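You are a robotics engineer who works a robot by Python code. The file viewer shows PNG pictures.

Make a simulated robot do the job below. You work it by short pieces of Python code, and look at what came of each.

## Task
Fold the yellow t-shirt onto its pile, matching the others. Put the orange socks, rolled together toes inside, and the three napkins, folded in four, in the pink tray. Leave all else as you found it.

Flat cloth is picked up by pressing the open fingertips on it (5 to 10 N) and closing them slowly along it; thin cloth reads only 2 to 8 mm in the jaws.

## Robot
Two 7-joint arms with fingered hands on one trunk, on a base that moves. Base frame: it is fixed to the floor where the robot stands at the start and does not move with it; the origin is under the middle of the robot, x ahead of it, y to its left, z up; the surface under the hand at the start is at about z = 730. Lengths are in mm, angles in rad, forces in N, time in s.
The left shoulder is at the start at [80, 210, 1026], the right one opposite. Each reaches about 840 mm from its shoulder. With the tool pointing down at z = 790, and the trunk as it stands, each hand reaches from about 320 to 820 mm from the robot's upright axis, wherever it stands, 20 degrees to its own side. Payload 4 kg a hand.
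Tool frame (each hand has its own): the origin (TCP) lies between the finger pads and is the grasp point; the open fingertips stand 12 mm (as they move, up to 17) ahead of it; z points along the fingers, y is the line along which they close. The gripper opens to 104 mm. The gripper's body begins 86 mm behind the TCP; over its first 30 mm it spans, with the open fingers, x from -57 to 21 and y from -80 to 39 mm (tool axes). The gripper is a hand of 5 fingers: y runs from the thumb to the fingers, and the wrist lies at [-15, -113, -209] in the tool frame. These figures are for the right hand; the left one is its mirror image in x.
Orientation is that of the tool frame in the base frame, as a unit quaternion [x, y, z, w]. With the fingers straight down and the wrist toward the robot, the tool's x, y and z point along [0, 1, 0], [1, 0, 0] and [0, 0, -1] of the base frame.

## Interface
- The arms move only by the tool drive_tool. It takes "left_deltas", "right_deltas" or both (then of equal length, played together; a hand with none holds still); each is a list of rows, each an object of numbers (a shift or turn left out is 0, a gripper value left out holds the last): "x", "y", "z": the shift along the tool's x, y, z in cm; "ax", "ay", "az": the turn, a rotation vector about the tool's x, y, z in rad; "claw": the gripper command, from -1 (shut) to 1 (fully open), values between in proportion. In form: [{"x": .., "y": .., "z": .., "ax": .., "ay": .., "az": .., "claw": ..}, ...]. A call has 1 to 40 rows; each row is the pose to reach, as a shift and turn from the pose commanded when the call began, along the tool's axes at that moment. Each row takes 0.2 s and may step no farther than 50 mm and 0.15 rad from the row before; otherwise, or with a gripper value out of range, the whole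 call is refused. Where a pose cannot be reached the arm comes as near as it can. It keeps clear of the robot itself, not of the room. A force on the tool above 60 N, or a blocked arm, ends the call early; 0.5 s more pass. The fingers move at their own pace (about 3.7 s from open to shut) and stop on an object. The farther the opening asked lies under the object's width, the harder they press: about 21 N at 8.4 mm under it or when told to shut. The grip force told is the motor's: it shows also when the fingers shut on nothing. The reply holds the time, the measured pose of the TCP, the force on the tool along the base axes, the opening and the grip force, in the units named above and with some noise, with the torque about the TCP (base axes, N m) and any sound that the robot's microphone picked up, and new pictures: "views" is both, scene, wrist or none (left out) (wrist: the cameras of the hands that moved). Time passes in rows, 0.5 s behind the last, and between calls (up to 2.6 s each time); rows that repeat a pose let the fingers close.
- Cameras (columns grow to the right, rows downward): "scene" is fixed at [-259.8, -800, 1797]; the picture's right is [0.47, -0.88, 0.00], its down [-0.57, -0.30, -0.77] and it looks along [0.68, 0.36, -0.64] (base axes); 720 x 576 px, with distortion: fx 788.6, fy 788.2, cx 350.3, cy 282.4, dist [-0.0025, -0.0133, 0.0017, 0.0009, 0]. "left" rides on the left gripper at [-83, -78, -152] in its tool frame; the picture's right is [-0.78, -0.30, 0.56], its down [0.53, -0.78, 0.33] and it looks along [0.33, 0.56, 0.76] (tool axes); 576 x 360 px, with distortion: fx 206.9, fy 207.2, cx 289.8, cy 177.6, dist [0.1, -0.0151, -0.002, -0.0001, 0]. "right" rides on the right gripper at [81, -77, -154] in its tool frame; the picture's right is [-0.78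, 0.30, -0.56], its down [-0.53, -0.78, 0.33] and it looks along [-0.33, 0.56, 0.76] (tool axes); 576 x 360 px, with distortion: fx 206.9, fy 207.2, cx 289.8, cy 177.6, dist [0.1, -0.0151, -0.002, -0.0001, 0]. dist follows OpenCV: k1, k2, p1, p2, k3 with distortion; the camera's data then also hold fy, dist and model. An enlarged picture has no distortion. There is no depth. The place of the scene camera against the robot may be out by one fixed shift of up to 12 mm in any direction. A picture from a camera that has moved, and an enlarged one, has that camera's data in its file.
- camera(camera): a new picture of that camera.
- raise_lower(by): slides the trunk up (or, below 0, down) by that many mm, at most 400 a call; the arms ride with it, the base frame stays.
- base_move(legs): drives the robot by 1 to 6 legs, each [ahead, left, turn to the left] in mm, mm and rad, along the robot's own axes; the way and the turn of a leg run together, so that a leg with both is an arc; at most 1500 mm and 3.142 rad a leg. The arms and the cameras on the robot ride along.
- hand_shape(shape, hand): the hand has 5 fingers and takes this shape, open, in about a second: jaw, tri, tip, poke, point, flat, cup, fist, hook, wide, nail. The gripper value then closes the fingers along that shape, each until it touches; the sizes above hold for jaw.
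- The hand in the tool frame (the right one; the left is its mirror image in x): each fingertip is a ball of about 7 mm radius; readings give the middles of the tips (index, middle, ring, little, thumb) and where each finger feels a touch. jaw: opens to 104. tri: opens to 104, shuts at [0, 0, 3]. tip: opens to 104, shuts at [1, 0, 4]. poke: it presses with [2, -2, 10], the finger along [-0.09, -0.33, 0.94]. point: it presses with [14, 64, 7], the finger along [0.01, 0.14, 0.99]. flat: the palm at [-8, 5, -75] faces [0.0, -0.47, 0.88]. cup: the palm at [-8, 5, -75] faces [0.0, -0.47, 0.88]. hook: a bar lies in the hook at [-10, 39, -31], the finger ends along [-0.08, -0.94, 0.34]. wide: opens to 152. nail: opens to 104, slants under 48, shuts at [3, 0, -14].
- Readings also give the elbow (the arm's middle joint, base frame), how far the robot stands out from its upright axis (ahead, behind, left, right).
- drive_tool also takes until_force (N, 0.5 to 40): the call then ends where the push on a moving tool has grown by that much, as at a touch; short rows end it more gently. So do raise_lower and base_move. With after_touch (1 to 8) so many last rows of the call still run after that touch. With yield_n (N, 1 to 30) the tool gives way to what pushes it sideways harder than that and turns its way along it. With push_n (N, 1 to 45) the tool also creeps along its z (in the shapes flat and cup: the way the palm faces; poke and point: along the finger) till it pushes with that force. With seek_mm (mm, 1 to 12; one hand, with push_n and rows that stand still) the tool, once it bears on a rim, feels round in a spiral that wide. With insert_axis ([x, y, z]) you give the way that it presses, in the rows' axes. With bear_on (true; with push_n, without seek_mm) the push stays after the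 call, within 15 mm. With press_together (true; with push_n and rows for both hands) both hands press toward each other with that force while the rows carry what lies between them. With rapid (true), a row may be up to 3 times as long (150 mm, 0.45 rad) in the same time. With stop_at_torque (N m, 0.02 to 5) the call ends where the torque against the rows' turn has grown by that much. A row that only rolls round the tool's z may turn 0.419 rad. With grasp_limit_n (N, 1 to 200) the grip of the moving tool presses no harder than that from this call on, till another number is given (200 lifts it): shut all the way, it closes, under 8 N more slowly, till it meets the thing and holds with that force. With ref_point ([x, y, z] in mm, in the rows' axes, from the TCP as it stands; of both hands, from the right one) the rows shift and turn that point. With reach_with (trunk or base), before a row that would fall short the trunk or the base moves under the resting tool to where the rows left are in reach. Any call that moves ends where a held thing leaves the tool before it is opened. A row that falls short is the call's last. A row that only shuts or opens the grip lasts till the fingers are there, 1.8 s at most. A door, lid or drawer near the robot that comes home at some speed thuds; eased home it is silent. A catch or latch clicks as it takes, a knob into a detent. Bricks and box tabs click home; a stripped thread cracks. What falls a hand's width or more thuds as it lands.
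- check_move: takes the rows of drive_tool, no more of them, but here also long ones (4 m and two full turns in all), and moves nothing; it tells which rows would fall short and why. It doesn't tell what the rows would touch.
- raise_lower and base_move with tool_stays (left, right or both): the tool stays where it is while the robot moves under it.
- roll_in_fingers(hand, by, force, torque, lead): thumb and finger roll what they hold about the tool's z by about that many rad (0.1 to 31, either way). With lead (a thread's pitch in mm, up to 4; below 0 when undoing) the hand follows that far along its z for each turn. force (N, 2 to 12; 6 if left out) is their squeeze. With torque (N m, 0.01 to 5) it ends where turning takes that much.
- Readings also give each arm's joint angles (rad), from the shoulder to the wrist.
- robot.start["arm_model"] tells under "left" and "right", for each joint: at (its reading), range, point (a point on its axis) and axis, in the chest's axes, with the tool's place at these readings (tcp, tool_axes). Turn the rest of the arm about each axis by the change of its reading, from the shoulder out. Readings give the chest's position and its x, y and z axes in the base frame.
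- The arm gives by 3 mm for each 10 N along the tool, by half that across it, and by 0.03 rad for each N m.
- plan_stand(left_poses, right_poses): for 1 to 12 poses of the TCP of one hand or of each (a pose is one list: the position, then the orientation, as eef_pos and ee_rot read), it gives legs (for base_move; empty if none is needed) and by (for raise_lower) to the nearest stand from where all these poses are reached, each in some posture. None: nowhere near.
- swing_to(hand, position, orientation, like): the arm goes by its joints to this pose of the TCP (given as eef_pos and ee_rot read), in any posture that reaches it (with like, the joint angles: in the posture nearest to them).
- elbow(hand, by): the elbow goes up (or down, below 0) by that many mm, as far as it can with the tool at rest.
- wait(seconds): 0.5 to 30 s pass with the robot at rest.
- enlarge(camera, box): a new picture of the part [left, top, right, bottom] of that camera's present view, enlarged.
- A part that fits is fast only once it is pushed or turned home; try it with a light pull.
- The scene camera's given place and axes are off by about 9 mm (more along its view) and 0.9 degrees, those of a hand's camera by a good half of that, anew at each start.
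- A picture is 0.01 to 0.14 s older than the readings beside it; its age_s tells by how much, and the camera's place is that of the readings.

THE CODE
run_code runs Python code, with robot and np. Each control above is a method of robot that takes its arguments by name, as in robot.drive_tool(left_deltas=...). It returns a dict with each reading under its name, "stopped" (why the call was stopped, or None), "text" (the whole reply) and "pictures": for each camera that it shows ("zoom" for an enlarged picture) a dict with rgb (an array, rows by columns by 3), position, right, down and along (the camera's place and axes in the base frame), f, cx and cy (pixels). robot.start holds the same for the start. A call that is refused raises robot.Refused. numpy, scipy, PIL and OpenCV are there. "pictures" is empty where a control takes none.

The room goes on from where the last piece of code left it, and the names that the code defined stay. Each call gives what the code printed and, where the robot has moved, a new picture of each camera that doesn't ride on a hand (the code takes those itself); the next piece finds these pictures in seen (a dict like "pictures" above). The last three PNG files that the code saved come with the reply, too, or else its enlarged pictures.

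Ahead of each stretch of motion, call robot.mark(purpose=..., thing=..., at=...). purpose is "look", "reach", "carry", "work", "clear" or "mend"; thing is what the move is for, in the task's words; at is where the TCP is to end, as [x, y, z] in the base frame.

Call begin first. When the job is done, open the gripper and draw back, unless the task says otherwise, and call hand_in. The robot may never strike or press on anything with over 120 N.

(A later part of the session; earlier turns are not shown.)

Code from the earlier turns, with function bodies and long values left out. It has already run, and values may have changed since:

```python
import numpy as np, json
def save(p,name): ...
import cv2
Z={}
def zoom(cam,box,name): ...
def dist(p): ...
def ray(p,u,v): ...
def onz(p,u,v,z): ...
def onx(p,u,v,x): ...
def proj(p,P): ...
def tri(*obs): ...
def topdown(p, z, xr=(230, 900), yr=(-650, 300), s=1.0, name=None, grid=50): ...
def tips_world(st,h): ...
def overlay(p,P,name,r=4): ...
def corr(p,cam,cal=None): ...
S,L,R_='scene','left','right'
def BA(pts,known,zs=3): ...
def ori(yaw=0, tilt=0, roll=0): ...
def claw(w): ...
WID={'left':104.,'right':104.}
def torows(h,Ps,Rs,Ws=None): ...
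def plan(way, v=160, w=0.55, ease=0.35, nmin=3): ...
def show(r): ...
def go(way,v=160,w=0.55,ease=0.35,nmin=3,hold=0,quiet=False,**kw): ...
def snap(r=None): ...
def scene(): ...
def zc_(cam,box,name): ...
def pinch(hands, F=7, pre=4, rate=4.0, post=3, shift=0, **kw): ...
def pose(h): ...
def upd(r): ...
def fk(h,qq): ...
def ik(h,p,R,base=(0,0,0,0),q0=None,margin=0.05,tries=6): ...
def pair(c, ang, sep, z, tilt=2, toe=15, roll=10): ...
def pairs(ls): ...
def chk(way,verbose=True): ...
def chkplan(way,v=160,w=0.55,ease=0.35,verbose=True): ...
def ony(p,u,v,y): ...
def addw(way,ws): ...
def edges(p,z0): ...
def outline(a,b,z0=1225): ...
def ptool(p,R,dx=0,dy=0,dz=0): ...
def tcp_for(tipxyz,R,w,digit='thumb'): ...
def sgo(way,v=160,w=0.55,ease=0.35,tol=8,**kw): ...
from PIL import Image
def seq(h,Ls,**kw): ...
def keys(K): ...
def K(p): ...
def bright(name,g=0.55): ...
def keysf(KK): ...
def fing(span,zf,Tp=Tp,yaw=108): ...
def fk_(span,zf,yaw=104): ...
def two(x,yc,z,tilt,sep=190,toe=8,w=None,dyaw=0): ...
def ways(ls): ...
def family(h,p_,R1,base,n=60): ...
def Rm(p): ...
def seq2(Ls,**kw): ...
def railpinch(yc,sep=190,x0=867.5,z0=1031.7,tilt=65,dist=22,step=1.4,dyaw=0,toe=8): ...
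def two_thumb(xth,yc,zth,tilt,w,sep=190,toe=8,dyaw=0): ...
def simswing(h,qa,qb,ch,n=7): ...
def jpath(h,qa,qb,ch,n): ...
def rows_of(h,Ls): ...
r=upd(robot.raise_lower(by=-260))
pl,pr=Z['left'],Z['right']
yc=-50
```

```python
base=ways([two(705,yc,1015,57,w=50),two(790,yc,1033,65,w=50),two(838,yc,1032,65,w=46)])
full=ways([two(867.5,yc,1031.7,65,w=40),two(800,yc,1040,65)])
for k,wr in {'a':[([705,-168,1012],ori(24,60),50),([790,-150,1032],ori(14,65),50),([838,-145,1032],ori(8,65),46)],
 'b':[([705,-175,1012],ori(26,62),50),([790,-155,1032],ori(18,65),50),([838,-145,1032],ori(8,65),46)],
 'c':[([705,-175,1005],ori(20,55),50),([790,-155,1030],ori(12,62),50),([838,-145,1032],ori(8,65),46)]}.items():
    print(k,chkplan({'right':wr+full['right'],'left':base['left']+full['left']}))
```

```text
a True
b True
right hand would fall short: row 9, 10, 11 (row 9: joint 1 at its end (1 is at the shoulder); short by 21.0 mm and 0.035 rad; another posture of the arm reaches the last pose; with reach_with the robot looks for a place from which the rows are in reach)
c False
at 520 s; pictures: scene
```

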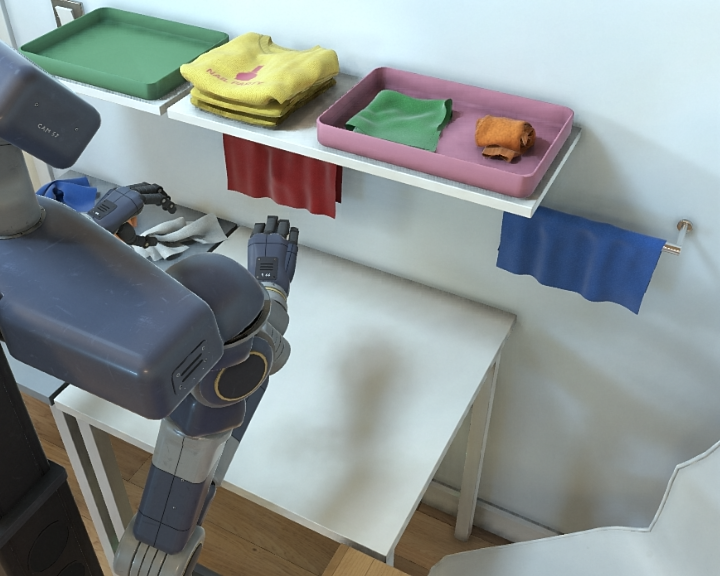

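```python
def laypath(yc,yt,dx=50):
    return [two(800,yc,1040,65),two(735,yc-5,1030,62),two(728,(2*yc+yt)/3,975,45),two(742,(yc+2*yt)/3,905,30),two(660+dx*0.6,yt,900,22),two(592+dx,yt,885,14),two(590+dx,yt,858,12),two(640+dx,yt,812,10),two(690+dx,yt,772,8),two(724+dx,yt,750,8)]
wa=[([705,-168,1012],ori(24,60),50),([790,-150,1032],ori(14,65),50),([838,-145,1032],ori(8,65),46)]
lp=ways([two(867.5,yc,1031.7,65,w=40)]+laypath(yc,-200))
print(chkplan({'right':wa+lp['right'],'left':base['left']+lp['left']}))
qa=np.array([0.45,-0.377,-0.641,2.182,-2.271,0.412,2.105])
ch=np.array([172.7,-152.8,1164.8])
for q0 in ([-0.2,0.39,-0.39,1.63,-1.08,-0.51,1.09],[0.37,0.6,-1.1,1.63,-0.92,-0.93,1.49]):
    e,qb,el=ik('right',[790,-145,1033],ori(8,65),(169,-153,0,140),q0=q0,tries=1); print(e,qb,el); simswing('right',qa,qb,np.array([169,-153,1164.]))
```

```text
right hand would fall short: row 18, 19, 20, 21, 22, 23, 24, 25, 26, 27, 28, 29, 30 (row 18: joint 5 at its end (1 is at the shoulder); short by 8.0 mm and 0.017 rad; another posture of the arm reaches the last pose; with reach_with the robot looks for a place from which the rows are in reach)
False
0.0 [-0.19  0.38 -0.39  1.64 -1.08 -0.5   1.08] [ 342. -351.  880.]
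   tcp [ 617. -180.  985.] elbow [ 130. -318.  891.] wrist [ 410. -297.  998.] z [ 0.77  0.37 -0.52] yaw 26
   tcp [ 643. -176. 1003.] elbow [ 159. -342.  878.] wrist [ 434. -290.  989.] z [ 0.83  0.36 -0.42] yaw 25
   tcp [ 671. -175. 1018.] elbow [ 193. -359.  869.] wrist [ 459. -279.  984.] z [ 0.88  0.33 -0.34] yaw 22
   tcp [ 702. -175. 1030.] elbow [ 230. -369.  865.] wrist [ 485. -265.  984.] z [ 0.91  0.28 -0.29] yaw 18
   tcp [ 733. -173. 1037.] elbow [ 268. -371.  865.] wrist [ 511. -246.  990.] z [ 0.93  0.22 -0.29] yaw 14
   tcp [ 764. -165. 1039.] elbow [ 306. -365.  870.] wrist [ 536. -223. 1002.] z [ 0.93  0.16 -0.33] yaw 10
   tcp [ 790. -147. 1035.] elbow [ 342. -351.  879.] wrist [ 557. -194. 1019.] z [ 0.9   0.12 -0.42] yaw 8
0.0 [ 0.33  0.66 -1.21  1.64 -0.97 -0.82  1.4 ] [ 409. -437.  923.]
   tcp [ 617. -180.  985.] elbow [ 130. -318.  891.] wrist [ 410. -297.  998.] z [ 0.77  0.37 -0.52] yaw 26
   tcp [ 645. -163. 1034.] elbow [ 174. -342.  874.] wrist [ 439. -279. 1000.] z [ 0.84  0.41 -0.35] yaw 26
   tcp [ 670. -152. 1065.] elbow [ 221. -366.  865.] wrist [ 466. -259. 1003.] z [ 0.88  0.42 -0.23] yaw 25
   tcp [ 696. -143. 1079.] elbow [ 270. -388.  866.] wrist [ 490. -240. 1007.] z [ 0.9   0.4  -0.19] yaw 23
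   tcp [ 725. -135. 1077.] elbow [ 319. -407.  876.] wrist [ 512. -221. 1012.] z [ 0.91  0.35 -0.22] yaw 20
   tcp [ 757. -133. 1060.] elbow [ 366. -424.  896.] wrist [ 534. -205. 1016.] z [ 0.91  0.27 -0.31] yaw 15
   tcp [ 788. -141. 1036.] elbow [ 410. -437.  924.] wrist [ 556. -192. 1020.] z [ 0.9   0.14 -0.42] yaw 9
at 520 s; pictures: scene
```

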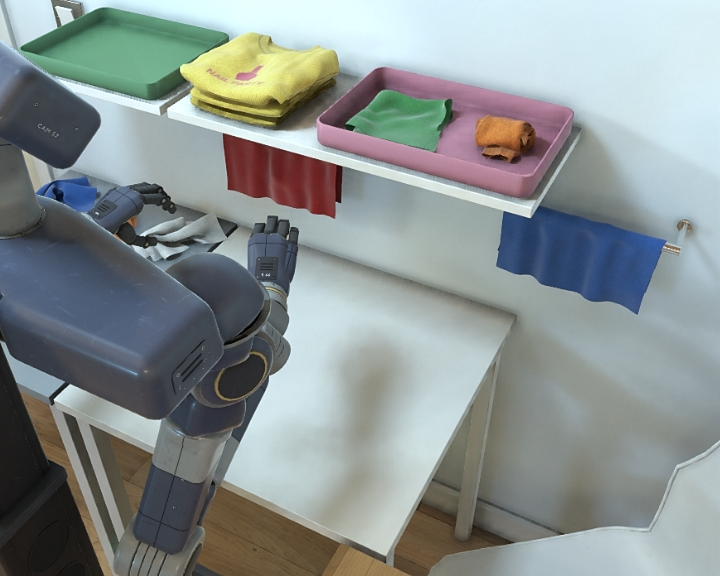

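```python
robot.mark(purpose="reach",thing="red napkin",at=[867,yc-95,1032])
r=upd(robot.swing_to(hand='right',position=[790,-145,1033],orientation=list(ori(8,65).as_quat()),like=[-0.19,0.38,-0.39,1.64,-1.08,-0.5,1.08])); show(r)
print(r['right_joint angles'])
wr=[([805,-145,1033],ori(8,65),50),([822,-145,1032.5],ori(8,65),48),([838,-145,1032],ori(8,65),46)]
print(chkplan({'right':wr+lp['right'],'left':base['left']+lp['left']}))
```

```text
t=522.4 stopped=None
 left p=[613.9, 42.7, 970.4] F=[0.8, -1.1, 2.3] w=49.5 f=0.0 elbow=[126.0, 148.0, 906.0]
 right p=[790.3, -144.9, 1032.7] F=[1.6, -3.4, 0.9] w=49.1 f=0.1 elbow=[341.0, -350.0, 879.0]
[-0.211, 0.375, -0.372, 1.646, -1.079, -0.506, 1.068]
True
at 522 s; pictures: scene
```

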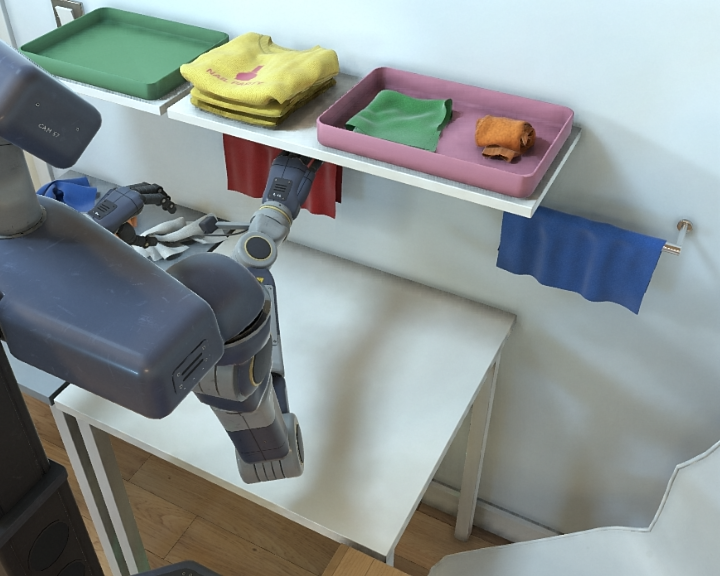

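```python
r=sgo({'right':wr,'left':base['left']},v=150)
print(r['right_joint angles'], r['left_joint angles'])
snap()
for h in ('left','right'):
    im=np.array(Z[h]['rgb']).copy()
    for y in range(-300,120,10):
        u,v=proj(Z[h],[868,y,1031.3])[0]; cv2.circle(im,(int(round(u)),int(round(v))),1,(0,255,0),-1)
    Image.fromarray(cv2.resize(im,None,fx=1.6,fy=1.6)).save(h[0]+'.png')
```

```text
t=524.9 stopped=None
 left p=[838.2, 44.5, 1032.3] F=[-2.3, -1.1, 1.2] w=45.5 f=0.0 elbow=[355.0, -26.0, 896.0]
 right p=[837.4, -145.1, 1032.4] F=[1.3, -1.1, -0.9] w=46.9 f=0.1 elbow=[373.0, -343.0, 892.0]
[-0.204, 0.494, -0.337, 1.473, -1.108, -0.433, 1.159] [-0.557, 0.508, 0.887, 1.625, 0.97, -0.553, -1.223]
at 525 s; pictures: scene, l.png, r.png
```

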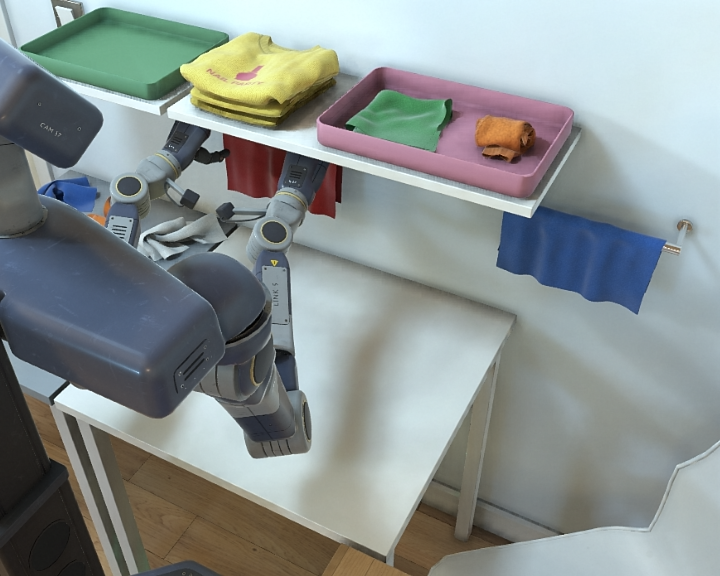

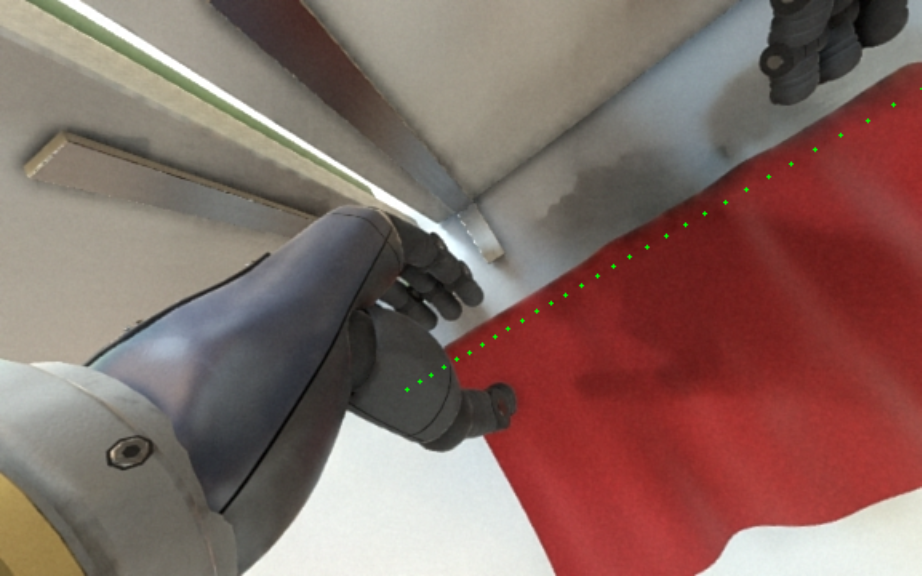

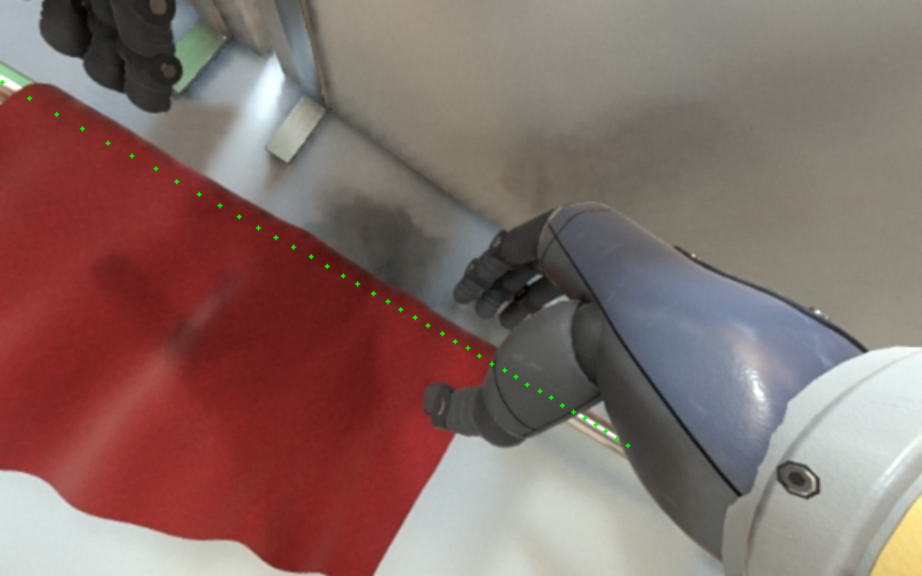

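```python
r=sgo(ways([two(867.5,yc,1031.7,65,w=40)]),v=70)
robot.mark(purpose="work",thing="red napkin",at=[847,yc-95,1039])
r=seq2(railpinch(yc),grasp_limit_n=10)
snap(); zc_(R_,[200,130,360,290],'z2.png'); zc_(L,[220,130,380,290],'z1.png')
```

```text
t=526.1 stopped=None
 left p=[867.1, 44.7, 1031.9] F=[-1.3, -0.7, 2.8] w=39.4 f=0.2 elbow=[379.0, -27.0, 907.0]
 right p=[867.4, -145.1, 1031.2] F=[1.9, -2.2, 1.5] w=38.5 f=0.0 elbow=[395.0, -338.0, 903.0]
t=531.6 stopped=None
 left p=[849.0, 45.2, 1038.7] F=[-0.8, 0.1, 1.4] w=8.8 f=9.8 elbow=[368.0, -32.0, 904.0]
 right p=[849.3, -144.6, 1039.2] F=[1.0, -2.0, -0.6] w=2.2 f=10.6 elbow=[385.0, -339.0, 898.0]
at 532 s; pictures: scene, r.png, z2.png, z1.png
```

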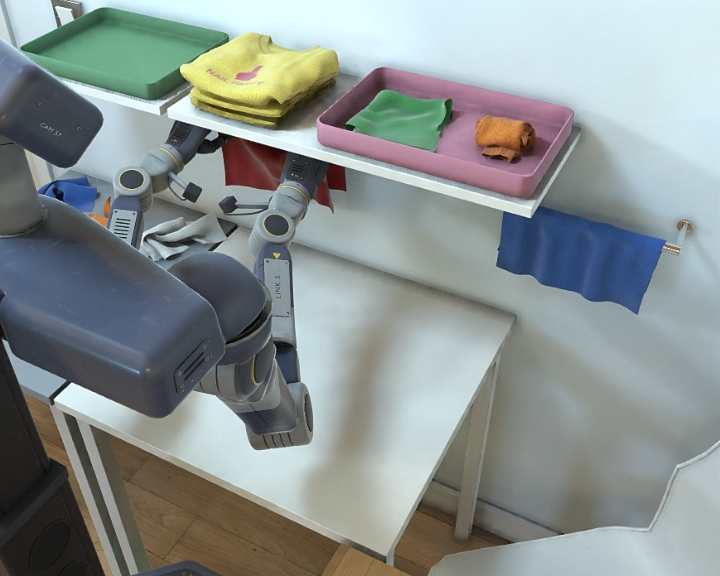

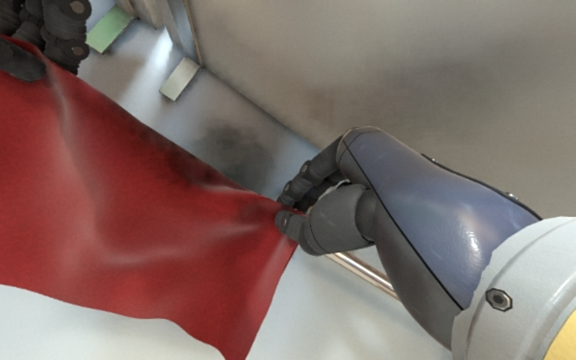

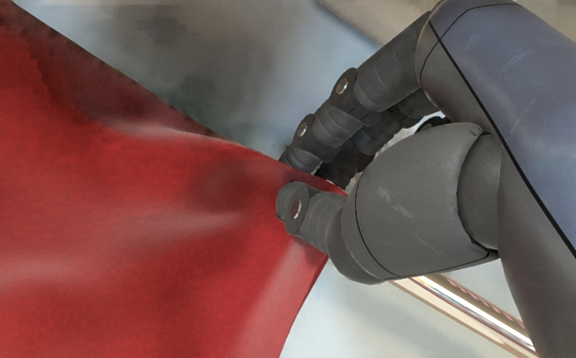

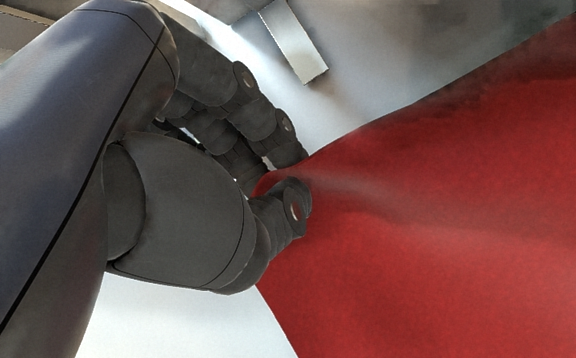

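```python
print('\n'.join(l for l in r['text'].split('\n') if 'finger' in l or 'touch' in l))
zc_(L,[255,185,335,245],'z1.png'); bright('z1.png',1.8); zc_(R_,[0,0,120,110],'z2.png'); bright('z2.png',2.0)
```

```text
left_finger_force: 9.8
left_fingertips: [[-6.0, 8.5, 3.2], [10.7, 9.6, 1.9], [26.9, 10.3, 0.2], [42.0, 8.3, -11.8], [-0.7, -4.2, 0.2]]
right_finger_force: 10.6
right_fingertips: [[4.3, 7.5, 4.0], [-11.1, 8.5, 4.3], [-26.9, 1.7, 1.5], [-43.2, 4.0, -12.4], [1.1, -6.0, 1.9]]
at 532 s; pictures: z1.png, z2.png
```

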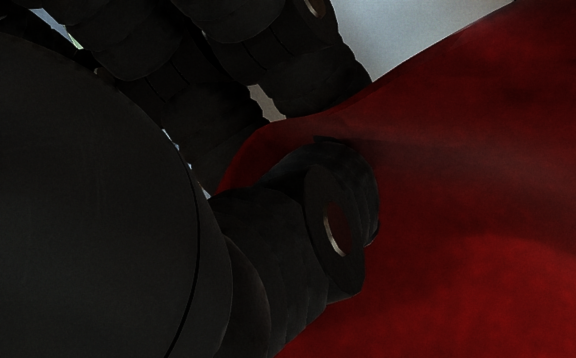

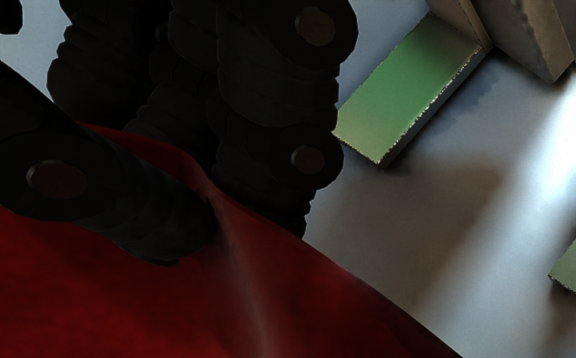

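```python
robot.mark(purpose="carry",thing="red napkin",at=[742,-245,905])
lp=laypath(yc,-200)
r=sgo(ways(lp[:2]),v=90,grasp_limit_n=20)
snap(); zc_(S,[150,120,400,320],'z3.png')
```

```text
t=534.3 stopped=None
 left p=[735.2, 40.2, 1030.2] F=[-1.8, 1.6, 1.3] w=3.3 f=20.3 elbow=[254.0, 26.0, 866.0]
 right p=[734.6, -150.7, 1029.8] F=[1.8, -1.4, -1.6] w=0.0 f=20.0 elbow=[299.0, -358.0, 869.0]
at 535 s; pictures: scene, l.png, r.png, z3.png
```

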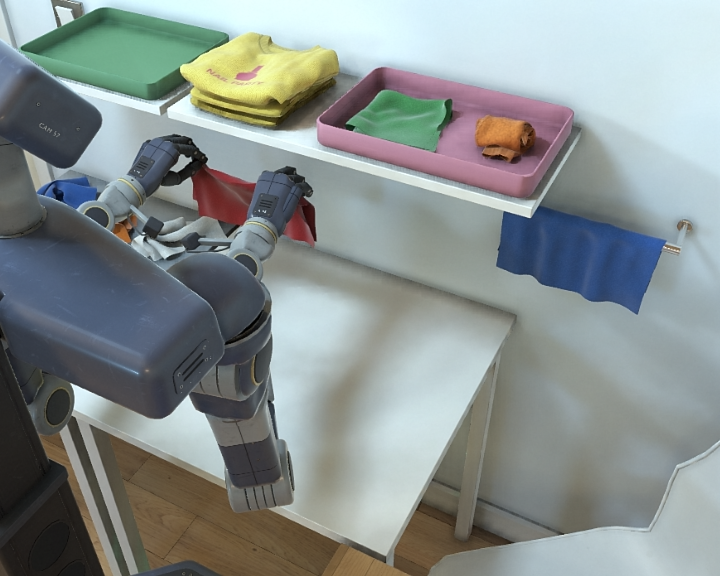

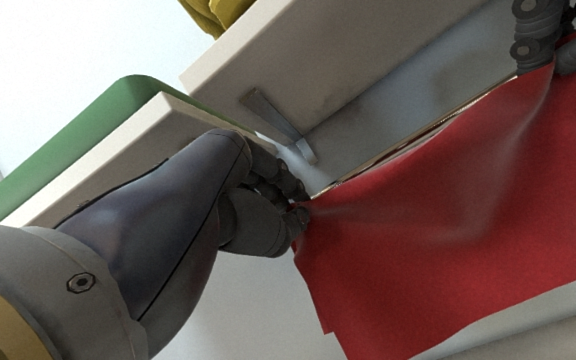

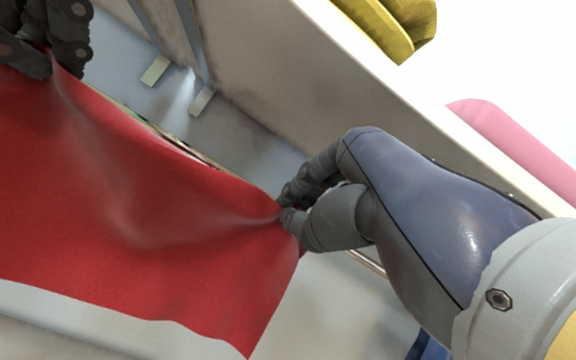

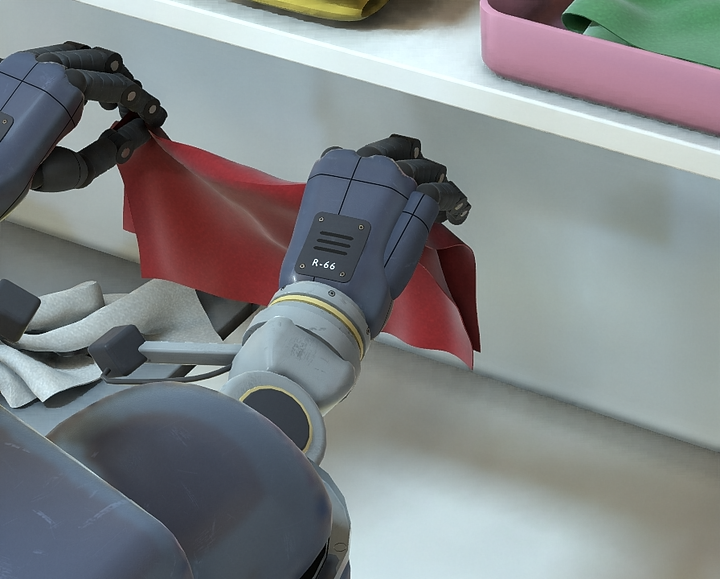

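```python
p=Z['z3.png']
print('back left',tri((p,124,230),(Z['left'],323,333)))
print('front right',tri((p,472,369),(Z['right'],248,359)))
print('front left',[ony(p,142,278,y).round() for y in (60,70,80)])
print('back right',[ony(p,481,351,y).round() for y in (-180,-190,-200)])
print(chkplan(ways(lp[2:])))
```

```text
back left (array([751. ,  80.4, 930.7]), [0.6, 0.6])
front right (array([ 749.5, -190.2,  907. ]), [1.0, 1.0])
front left [array([739.,  60., 905.]), array([750.,  70., 895.]), array([762.,  80., 884.])]
back right [array([ 779., -180.,  899.]), array([ 762., -190.,  914.]), array([ 745., -200.,  929.])]
True
at 535 s; pictures: scene
```

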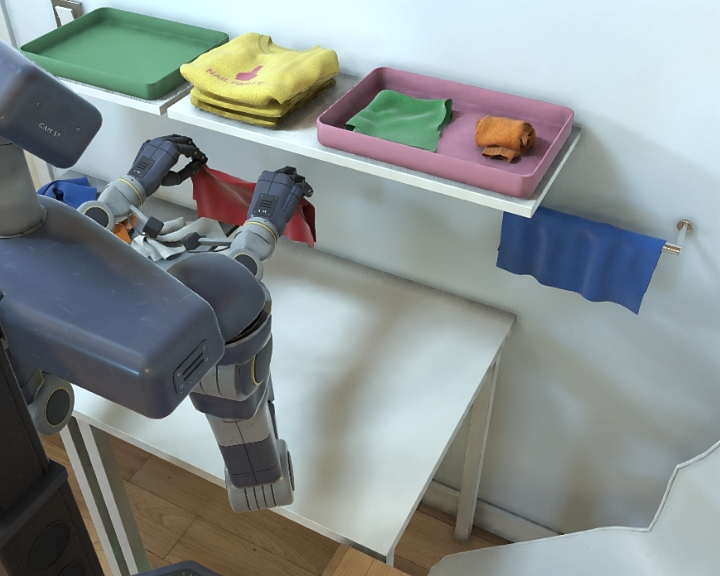

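```python
robot.mark(purpose="work",thing="red napkin",at=[774,-295,750])
yt=-200
def lay2(yc,yt,dx=50,sep=193):
    return [two(728,(2*yc+yt)/3,975,45,sep),two(722,(yc+2*yt)/3,925,32,sep),two(660+dx*0.5,yt+8,900,22,sep),two(596+dx,yt,885,14,sep),two(592+dx,yt,858,12,sep),two(640+dx,yt,812,10,sep),two(690+dx,yt,772,8,sep),two(724+dx,yt,750,8,sep)]
l2=lay2(yc,yt)
print(chkplan(ways(l2)))
r=sgo(ways(l2[:4]),v=140)
print(r['right_joint angles'], r['left_joint angles'])
snap(); zc_(S,[170,200,400,384],'z3.png')
```

```text
True
t=538.4 stopped=None
 left p=[645.4, -103.5, 884.2] F=[0.8, -1.6, -1.5] w=0.4 f=20.3 elbow=[245.0, -45.0, 883.0]
 right p=[645.2, -295.2, 885.0] F=[-0.7, -2.1, 0.1] w=0.0 f=20.0 elbow=[263.0, -369.0, 865.0]
[0.129, 0.113, -0.267, 2.108, 0.024, -1.332, 0.017] [-1.433, 0.374, 1.115, 2.011, -0.386, -1.251, -0.017]
at 539 s; pictures: scene, l.png, r.png, z3.png
```

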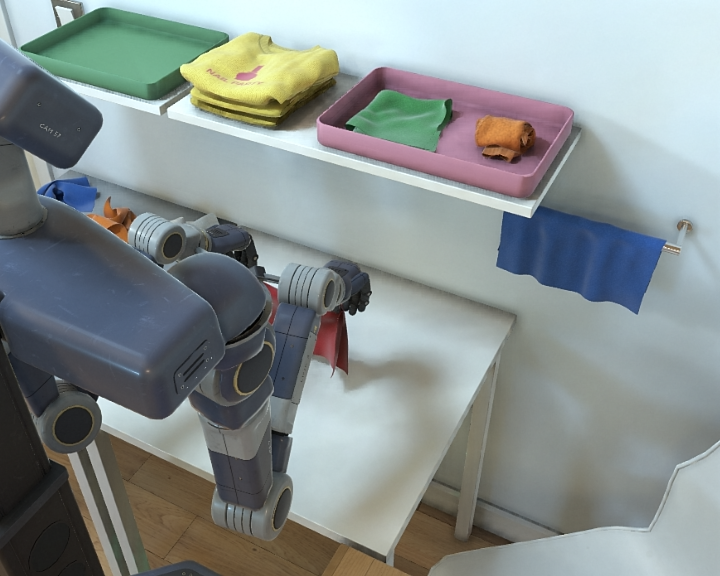

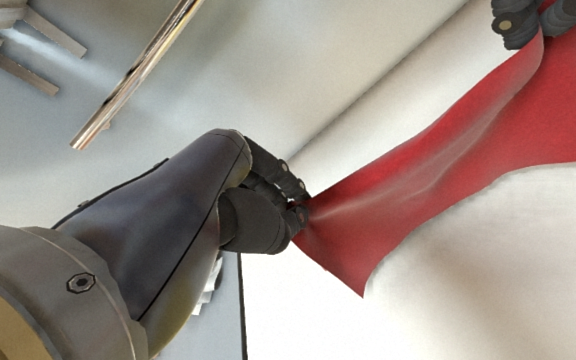

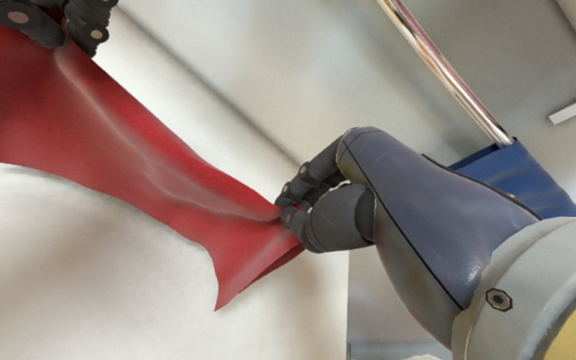

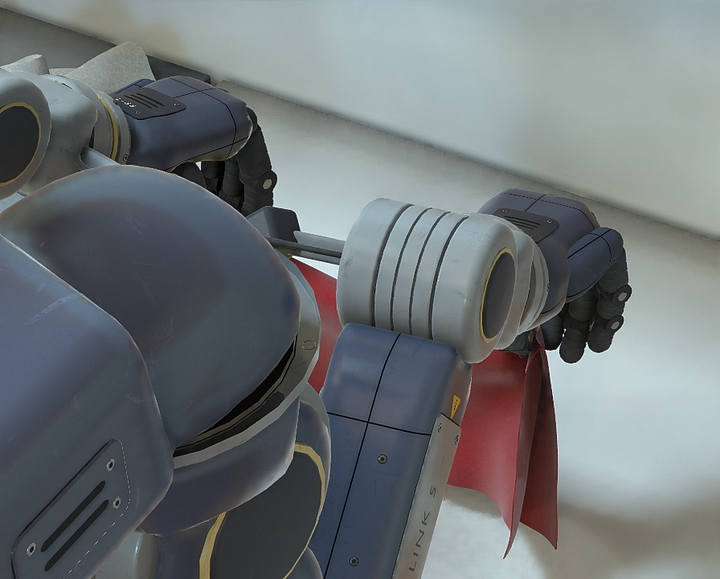

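```python
r=sgo(ways(l2[4:]),v=90)
snap(); zc_(S,[200,200,430,384],'z3.png')
topdown(Z['left'],733,(590,830),(-380,-20),2,'td.png',50); topdown(Z['right'],733,(590,830),(-380,-20),2,'td2.png',50)
```

```text
t=541.5 stopped=None
 left p=[774.3, -104.3, 750.9] F=[-0.9, -1.0, -1.0] w=0.7 f=20.1 elbow=[335.0, -87.0, 916.0]
 right p=[774.1, -297.1, 750.2] F=[-2.6, 0.7, 0.1] w=0.0 f=20.7 elbow=[343.0, -376.0, 879.0]
at 542 s; pictures: scene, z3.png, td.png, td2.png
```

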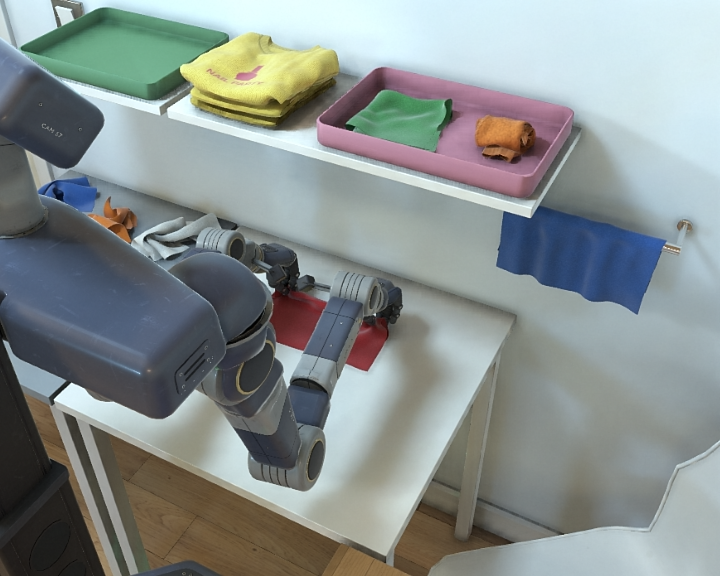

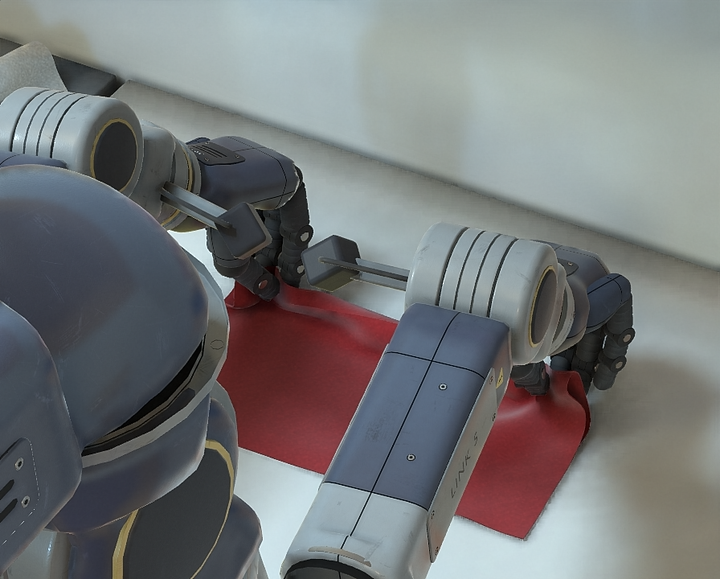

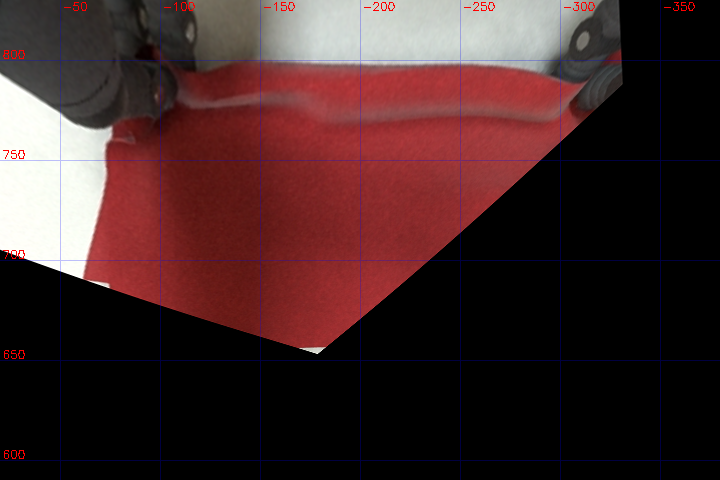

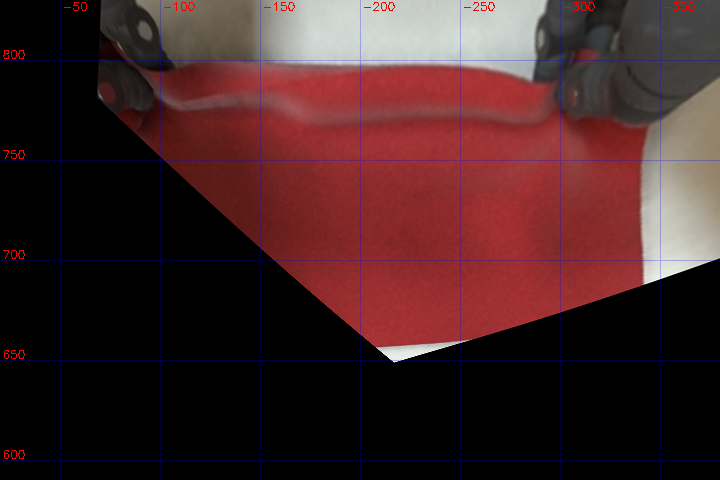

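```python
robot.mark(purpose="clear",thing="red napkin",at=[760,-297,810])
dx=50; sep=193
Ls=[two_thumb(716.5+dx+1.2*i,yt,746.5,8,5.5*i,sep) for i in range(1,8)]+[two_thumb(725+dx,yt,756,8,42,sep),two_thumb(722+dx,yt,775,8,44,sep),two_thumb(708+dx,yt,795,8,44,sep),two_thumb(685+dx,yt,808,8,42,sep),two_thumb(665+dx,yt,812,8,40,sep)]
r=seq2(Ls,grasp_limit_n=200)
snap(); zc_(S,[200,200,430,384],'z3.png')
a=topdown(Z['left'],733,(590,830),(-380,-20),2,'td.png',50); b=topdown(Z['right'],733,(590,830),(-380,-20),2,'td2.png',50)
```

```text
t=544.5 stopped=None
 left p=[741.7, -106.1, 817.8] F=[0.3, -1.7, -1.6] w=38.7 f=0.1 elbow=[315.0, -99.0, 917.0]
 right p=[741.5, -293.8, 819.0] F=[1.7, 0.8, -1.7] w=39.4 f=0.1 elbow=[338.0, -379.0, 878.0]
at 544 s; pictures: scene, z3.png, td.png, td2.png
```

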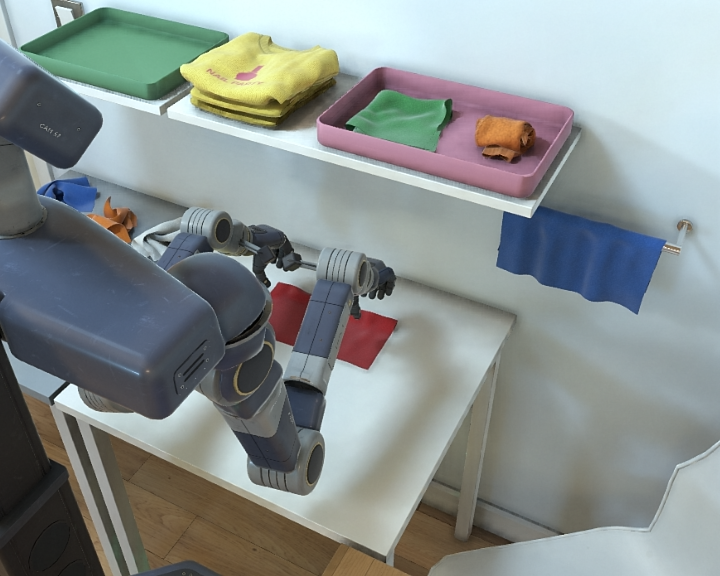

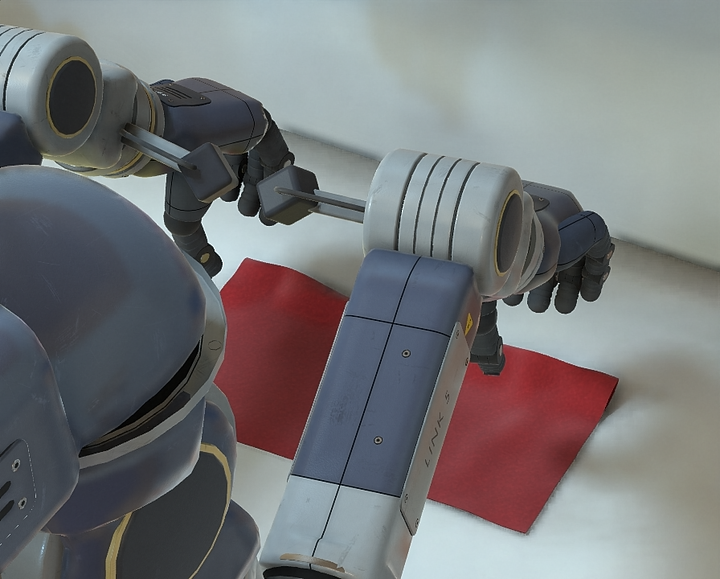

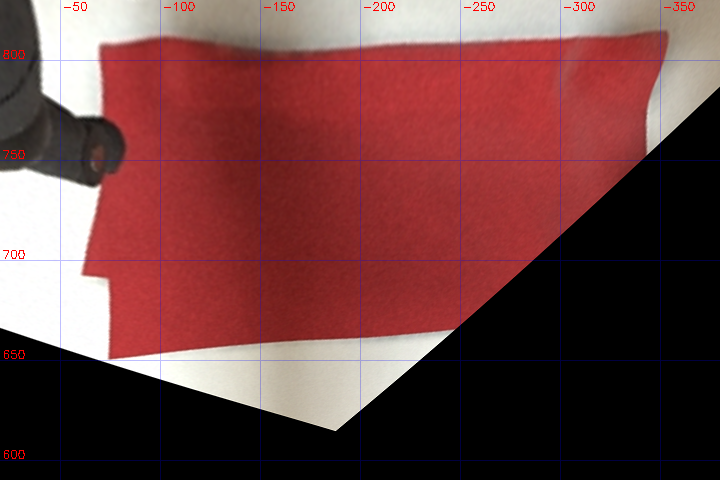

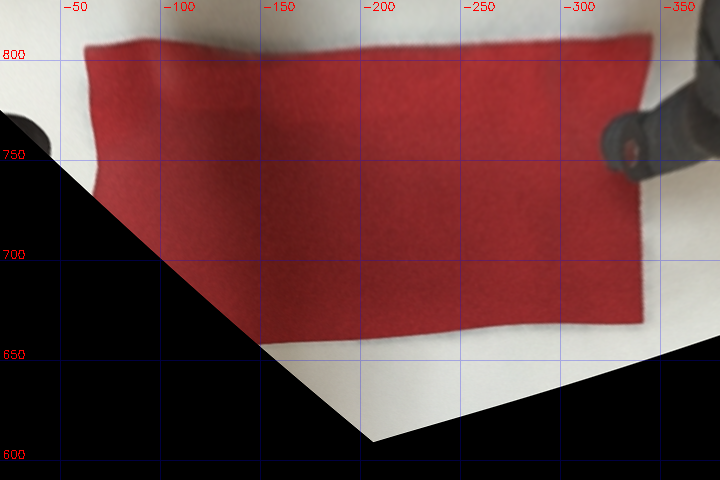

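```python
Rl=ori(-6,0)
way={'left':[([690,-102,790],ori(-7,4),30),([666,-100,760],Rl,24),([664.5,-100,746],Rl,23)],
     'right':[([738,-298,815],ori(25,6),45),([738,-300,812],ori(45,3),52),([740,-300,810],ori(60,0),56)]}
print(chk({'right':way['right']+[([745,-205,790],ori(90,0),56),([745,-205,745],ori(90,0),56),([740,-215,825],ori(90,0),0),([620,-330,885],ori(90,0),0)]}))
robot.mark(purpose="mend",thing="red napkin",at=[664,-100,745])
r=sgo(way,v=110,w=0.6)
snap(); zc_(L,[220,150,380,290],'z1.png'); topdown(Z['right'],733,(590,830),(-380,-20),2,'td2.png',50)
```

```text
OK
True
t=547.0 stopped=None
 left p=[663.7, -100.1, 746.7] F=[0.9, -0.7, -0.9] w=23.1 f=0.0 elbow=[259.0, -55.0, 886.0]
 right p=[740.3, -299.4, 810.1] F=[-0.3, 1.2, 0.1] w=54.6 f=0.1 elbow=[412.0, -416.0, 918.0]
at 547 s; pictures: scene, r.png, z1.png, td2.png
```

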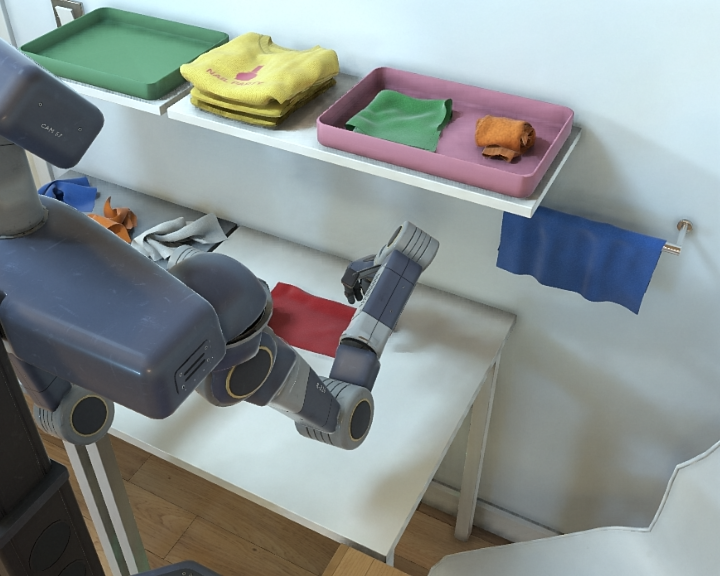

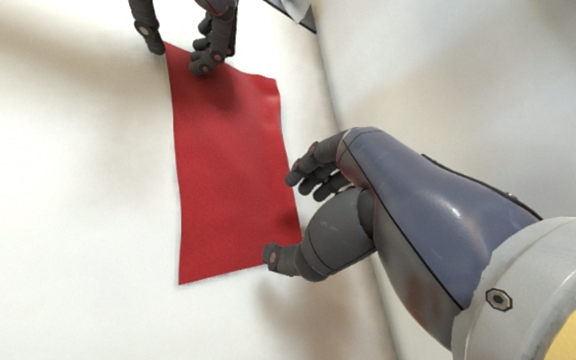

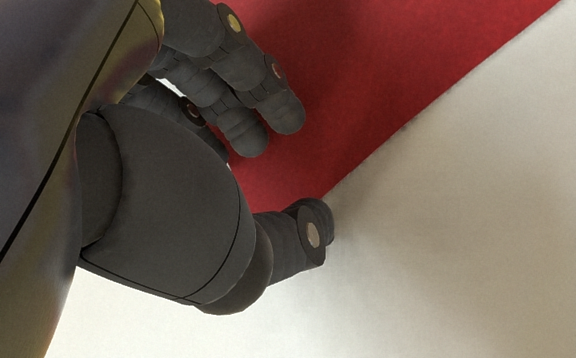

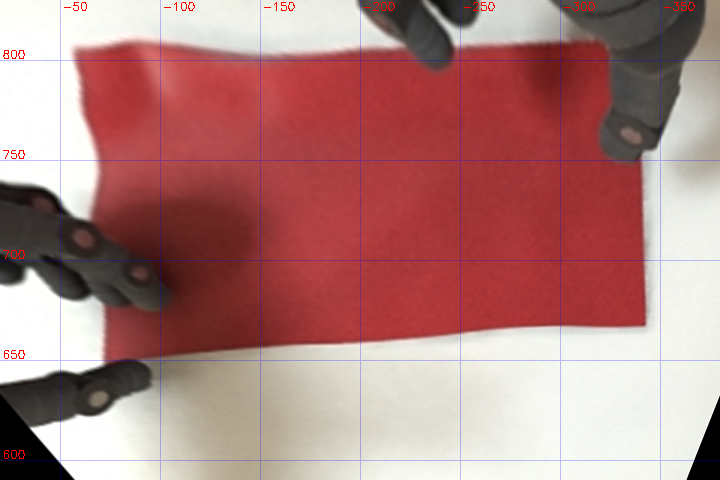

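```python
WID['left']=23.
r=pinch(['left'],F=5,pre=3,rate=4.0,post=2,shift=4)
print('\n'.join(l for l in r['text'].split('\n') if 'left_finger' in l))
snap(); zc_(L,[220,150,380,290],'z1.png'); zc_(R_,[120,0,300,130],'z2.png')
```

```text
t=549.6 stopped=stopped in row 8 (left hand): the held thing left the tool; the commanded pose is now the measured one
 left p=[667.3, -101.0, 742.0] F=[1.6, -2.2, 0.7] w=6.6 f=19.8 elbow=[260.0, -55.0, 885.9]
 right p=[740.3, -299.7, 809.6] F=[-0.4, 1.6, -0.3] w=54.6 f=0.0 elbow=[412.0, -416.0, 918.0]
left_finger_force: 19.8
left_fingertips: [[-6.1, 8.5, 3.2], [11.5, 8.1, 3.3], [27.1, 8.5, 0.4], [43.0, 9.3, -11.8], [-1.0, -2.4, 0.1]]
at 550 s; pictures: scene, r.png, z1.png, z2.png
```

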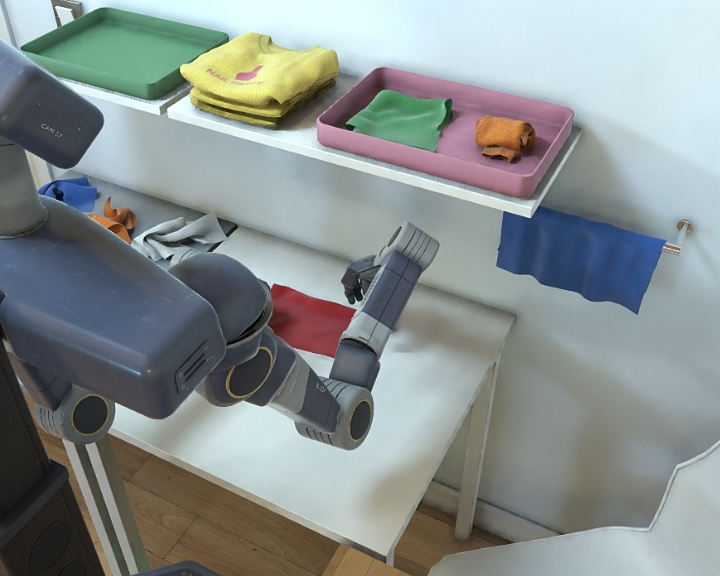

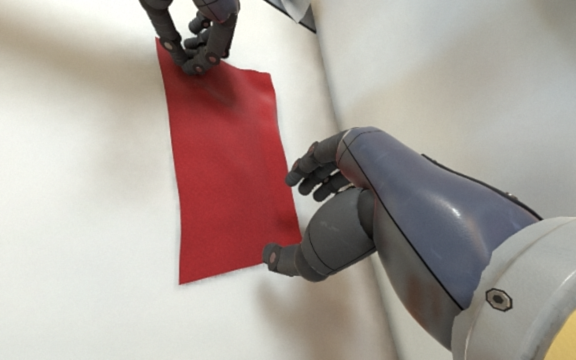

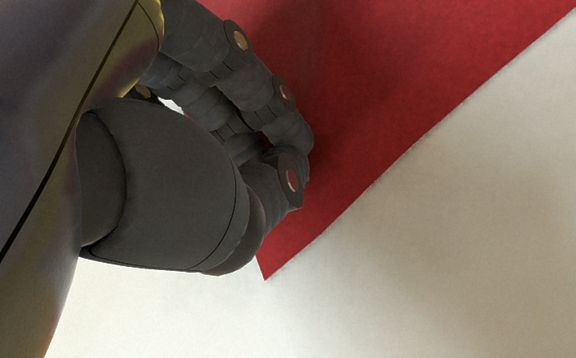

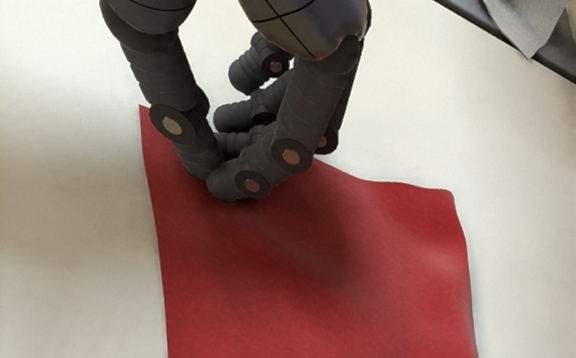

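```python
topdown(Z['right'],732,(590,830),(-380,-20),2,'td2.png',50); topdown(Z['left'],732,(590,830),(-250,-20),3,'td.png',25)
print(onz(Z['z1.png'],264,281,731), onz(Z['z1.png'],575,8,731), onz(Z['z2.png'],140,105,731))
print(pose('left')[1].as_matrix().round(3))
```

```text
[642.65 -72.47 731.  ] [ 657.93 -201.09  731.  ] [641.99 -69.52 731.  ]
[[ 0.1   0.99  0.  ]
 [ 0.99 -0.1  -0.  ]
 [-0.    0.   -1.  ]]
at 550 s; pictures: td2.png, td.png
```

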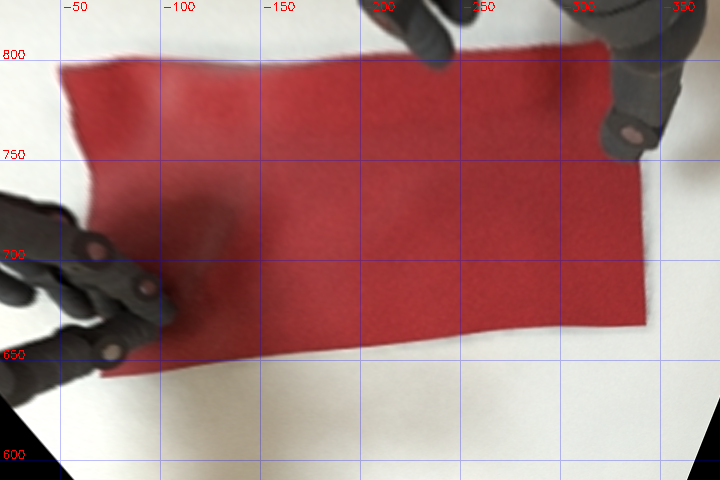

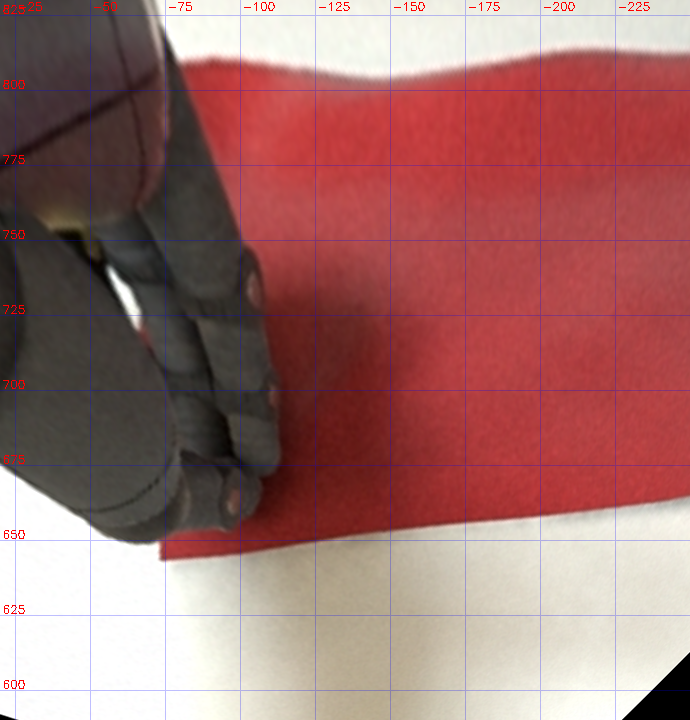

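```python
Rl=ori(-6,4)
Ls=[((668,-101,748),ori(-6,1),6),((669,-101,750),ori(-6,2),14),((670,-101,750),ori(-6,3),22),((671,-101,749),Rl,29),((671,-101,747),Rl,29),((671,-101,745),Rl,29)]
r=seq('left',Ls)
snap(); zc_(L,[220,150,380,290],'z1.png'); zc_(R_,[120,0,300,130],'z2.png')
print('\n'.join(l for l in r['text'].split('\n') if 'left_finger' in l))
p_,R1=pose('left'); print([np.round(p_+R1.apply(t),1) for t in r['left_fingertips']])
```

```text
t=551.3 stopped=None
 left p=[670.9, -101.0, 744.9] F=[0.8, -1.3, -0.5] w=27.7 f=0.1 elbow=[251.0, -41.0, 881.0]
 right p=[740.1, -299.6, 809.8] F=[-0.4, 1.5, -0.2] w=54.6 f=0.0 elbow=[412.0, -416.0, 918.0]
left_finger_force: 0.1
left_fingertips: [[-5.8, 20.8, 4.1], [10.5, 21.9, 4.7], [26.9, 21.8, 0.7], [42.9, 24.1, -12.4], [0.1, -21.5, 2.7]]
[array([ 691.2, -108.9,  742.2]), array([694. , -92.8, 741.8]), array([695.4, -76.5, 745.8]), array([698.4, -60.7, 759. ]), array([649.8, -98.7, 740.7])]
at 551 s; pictures: scene, r.png, z1.png, z2.png
```

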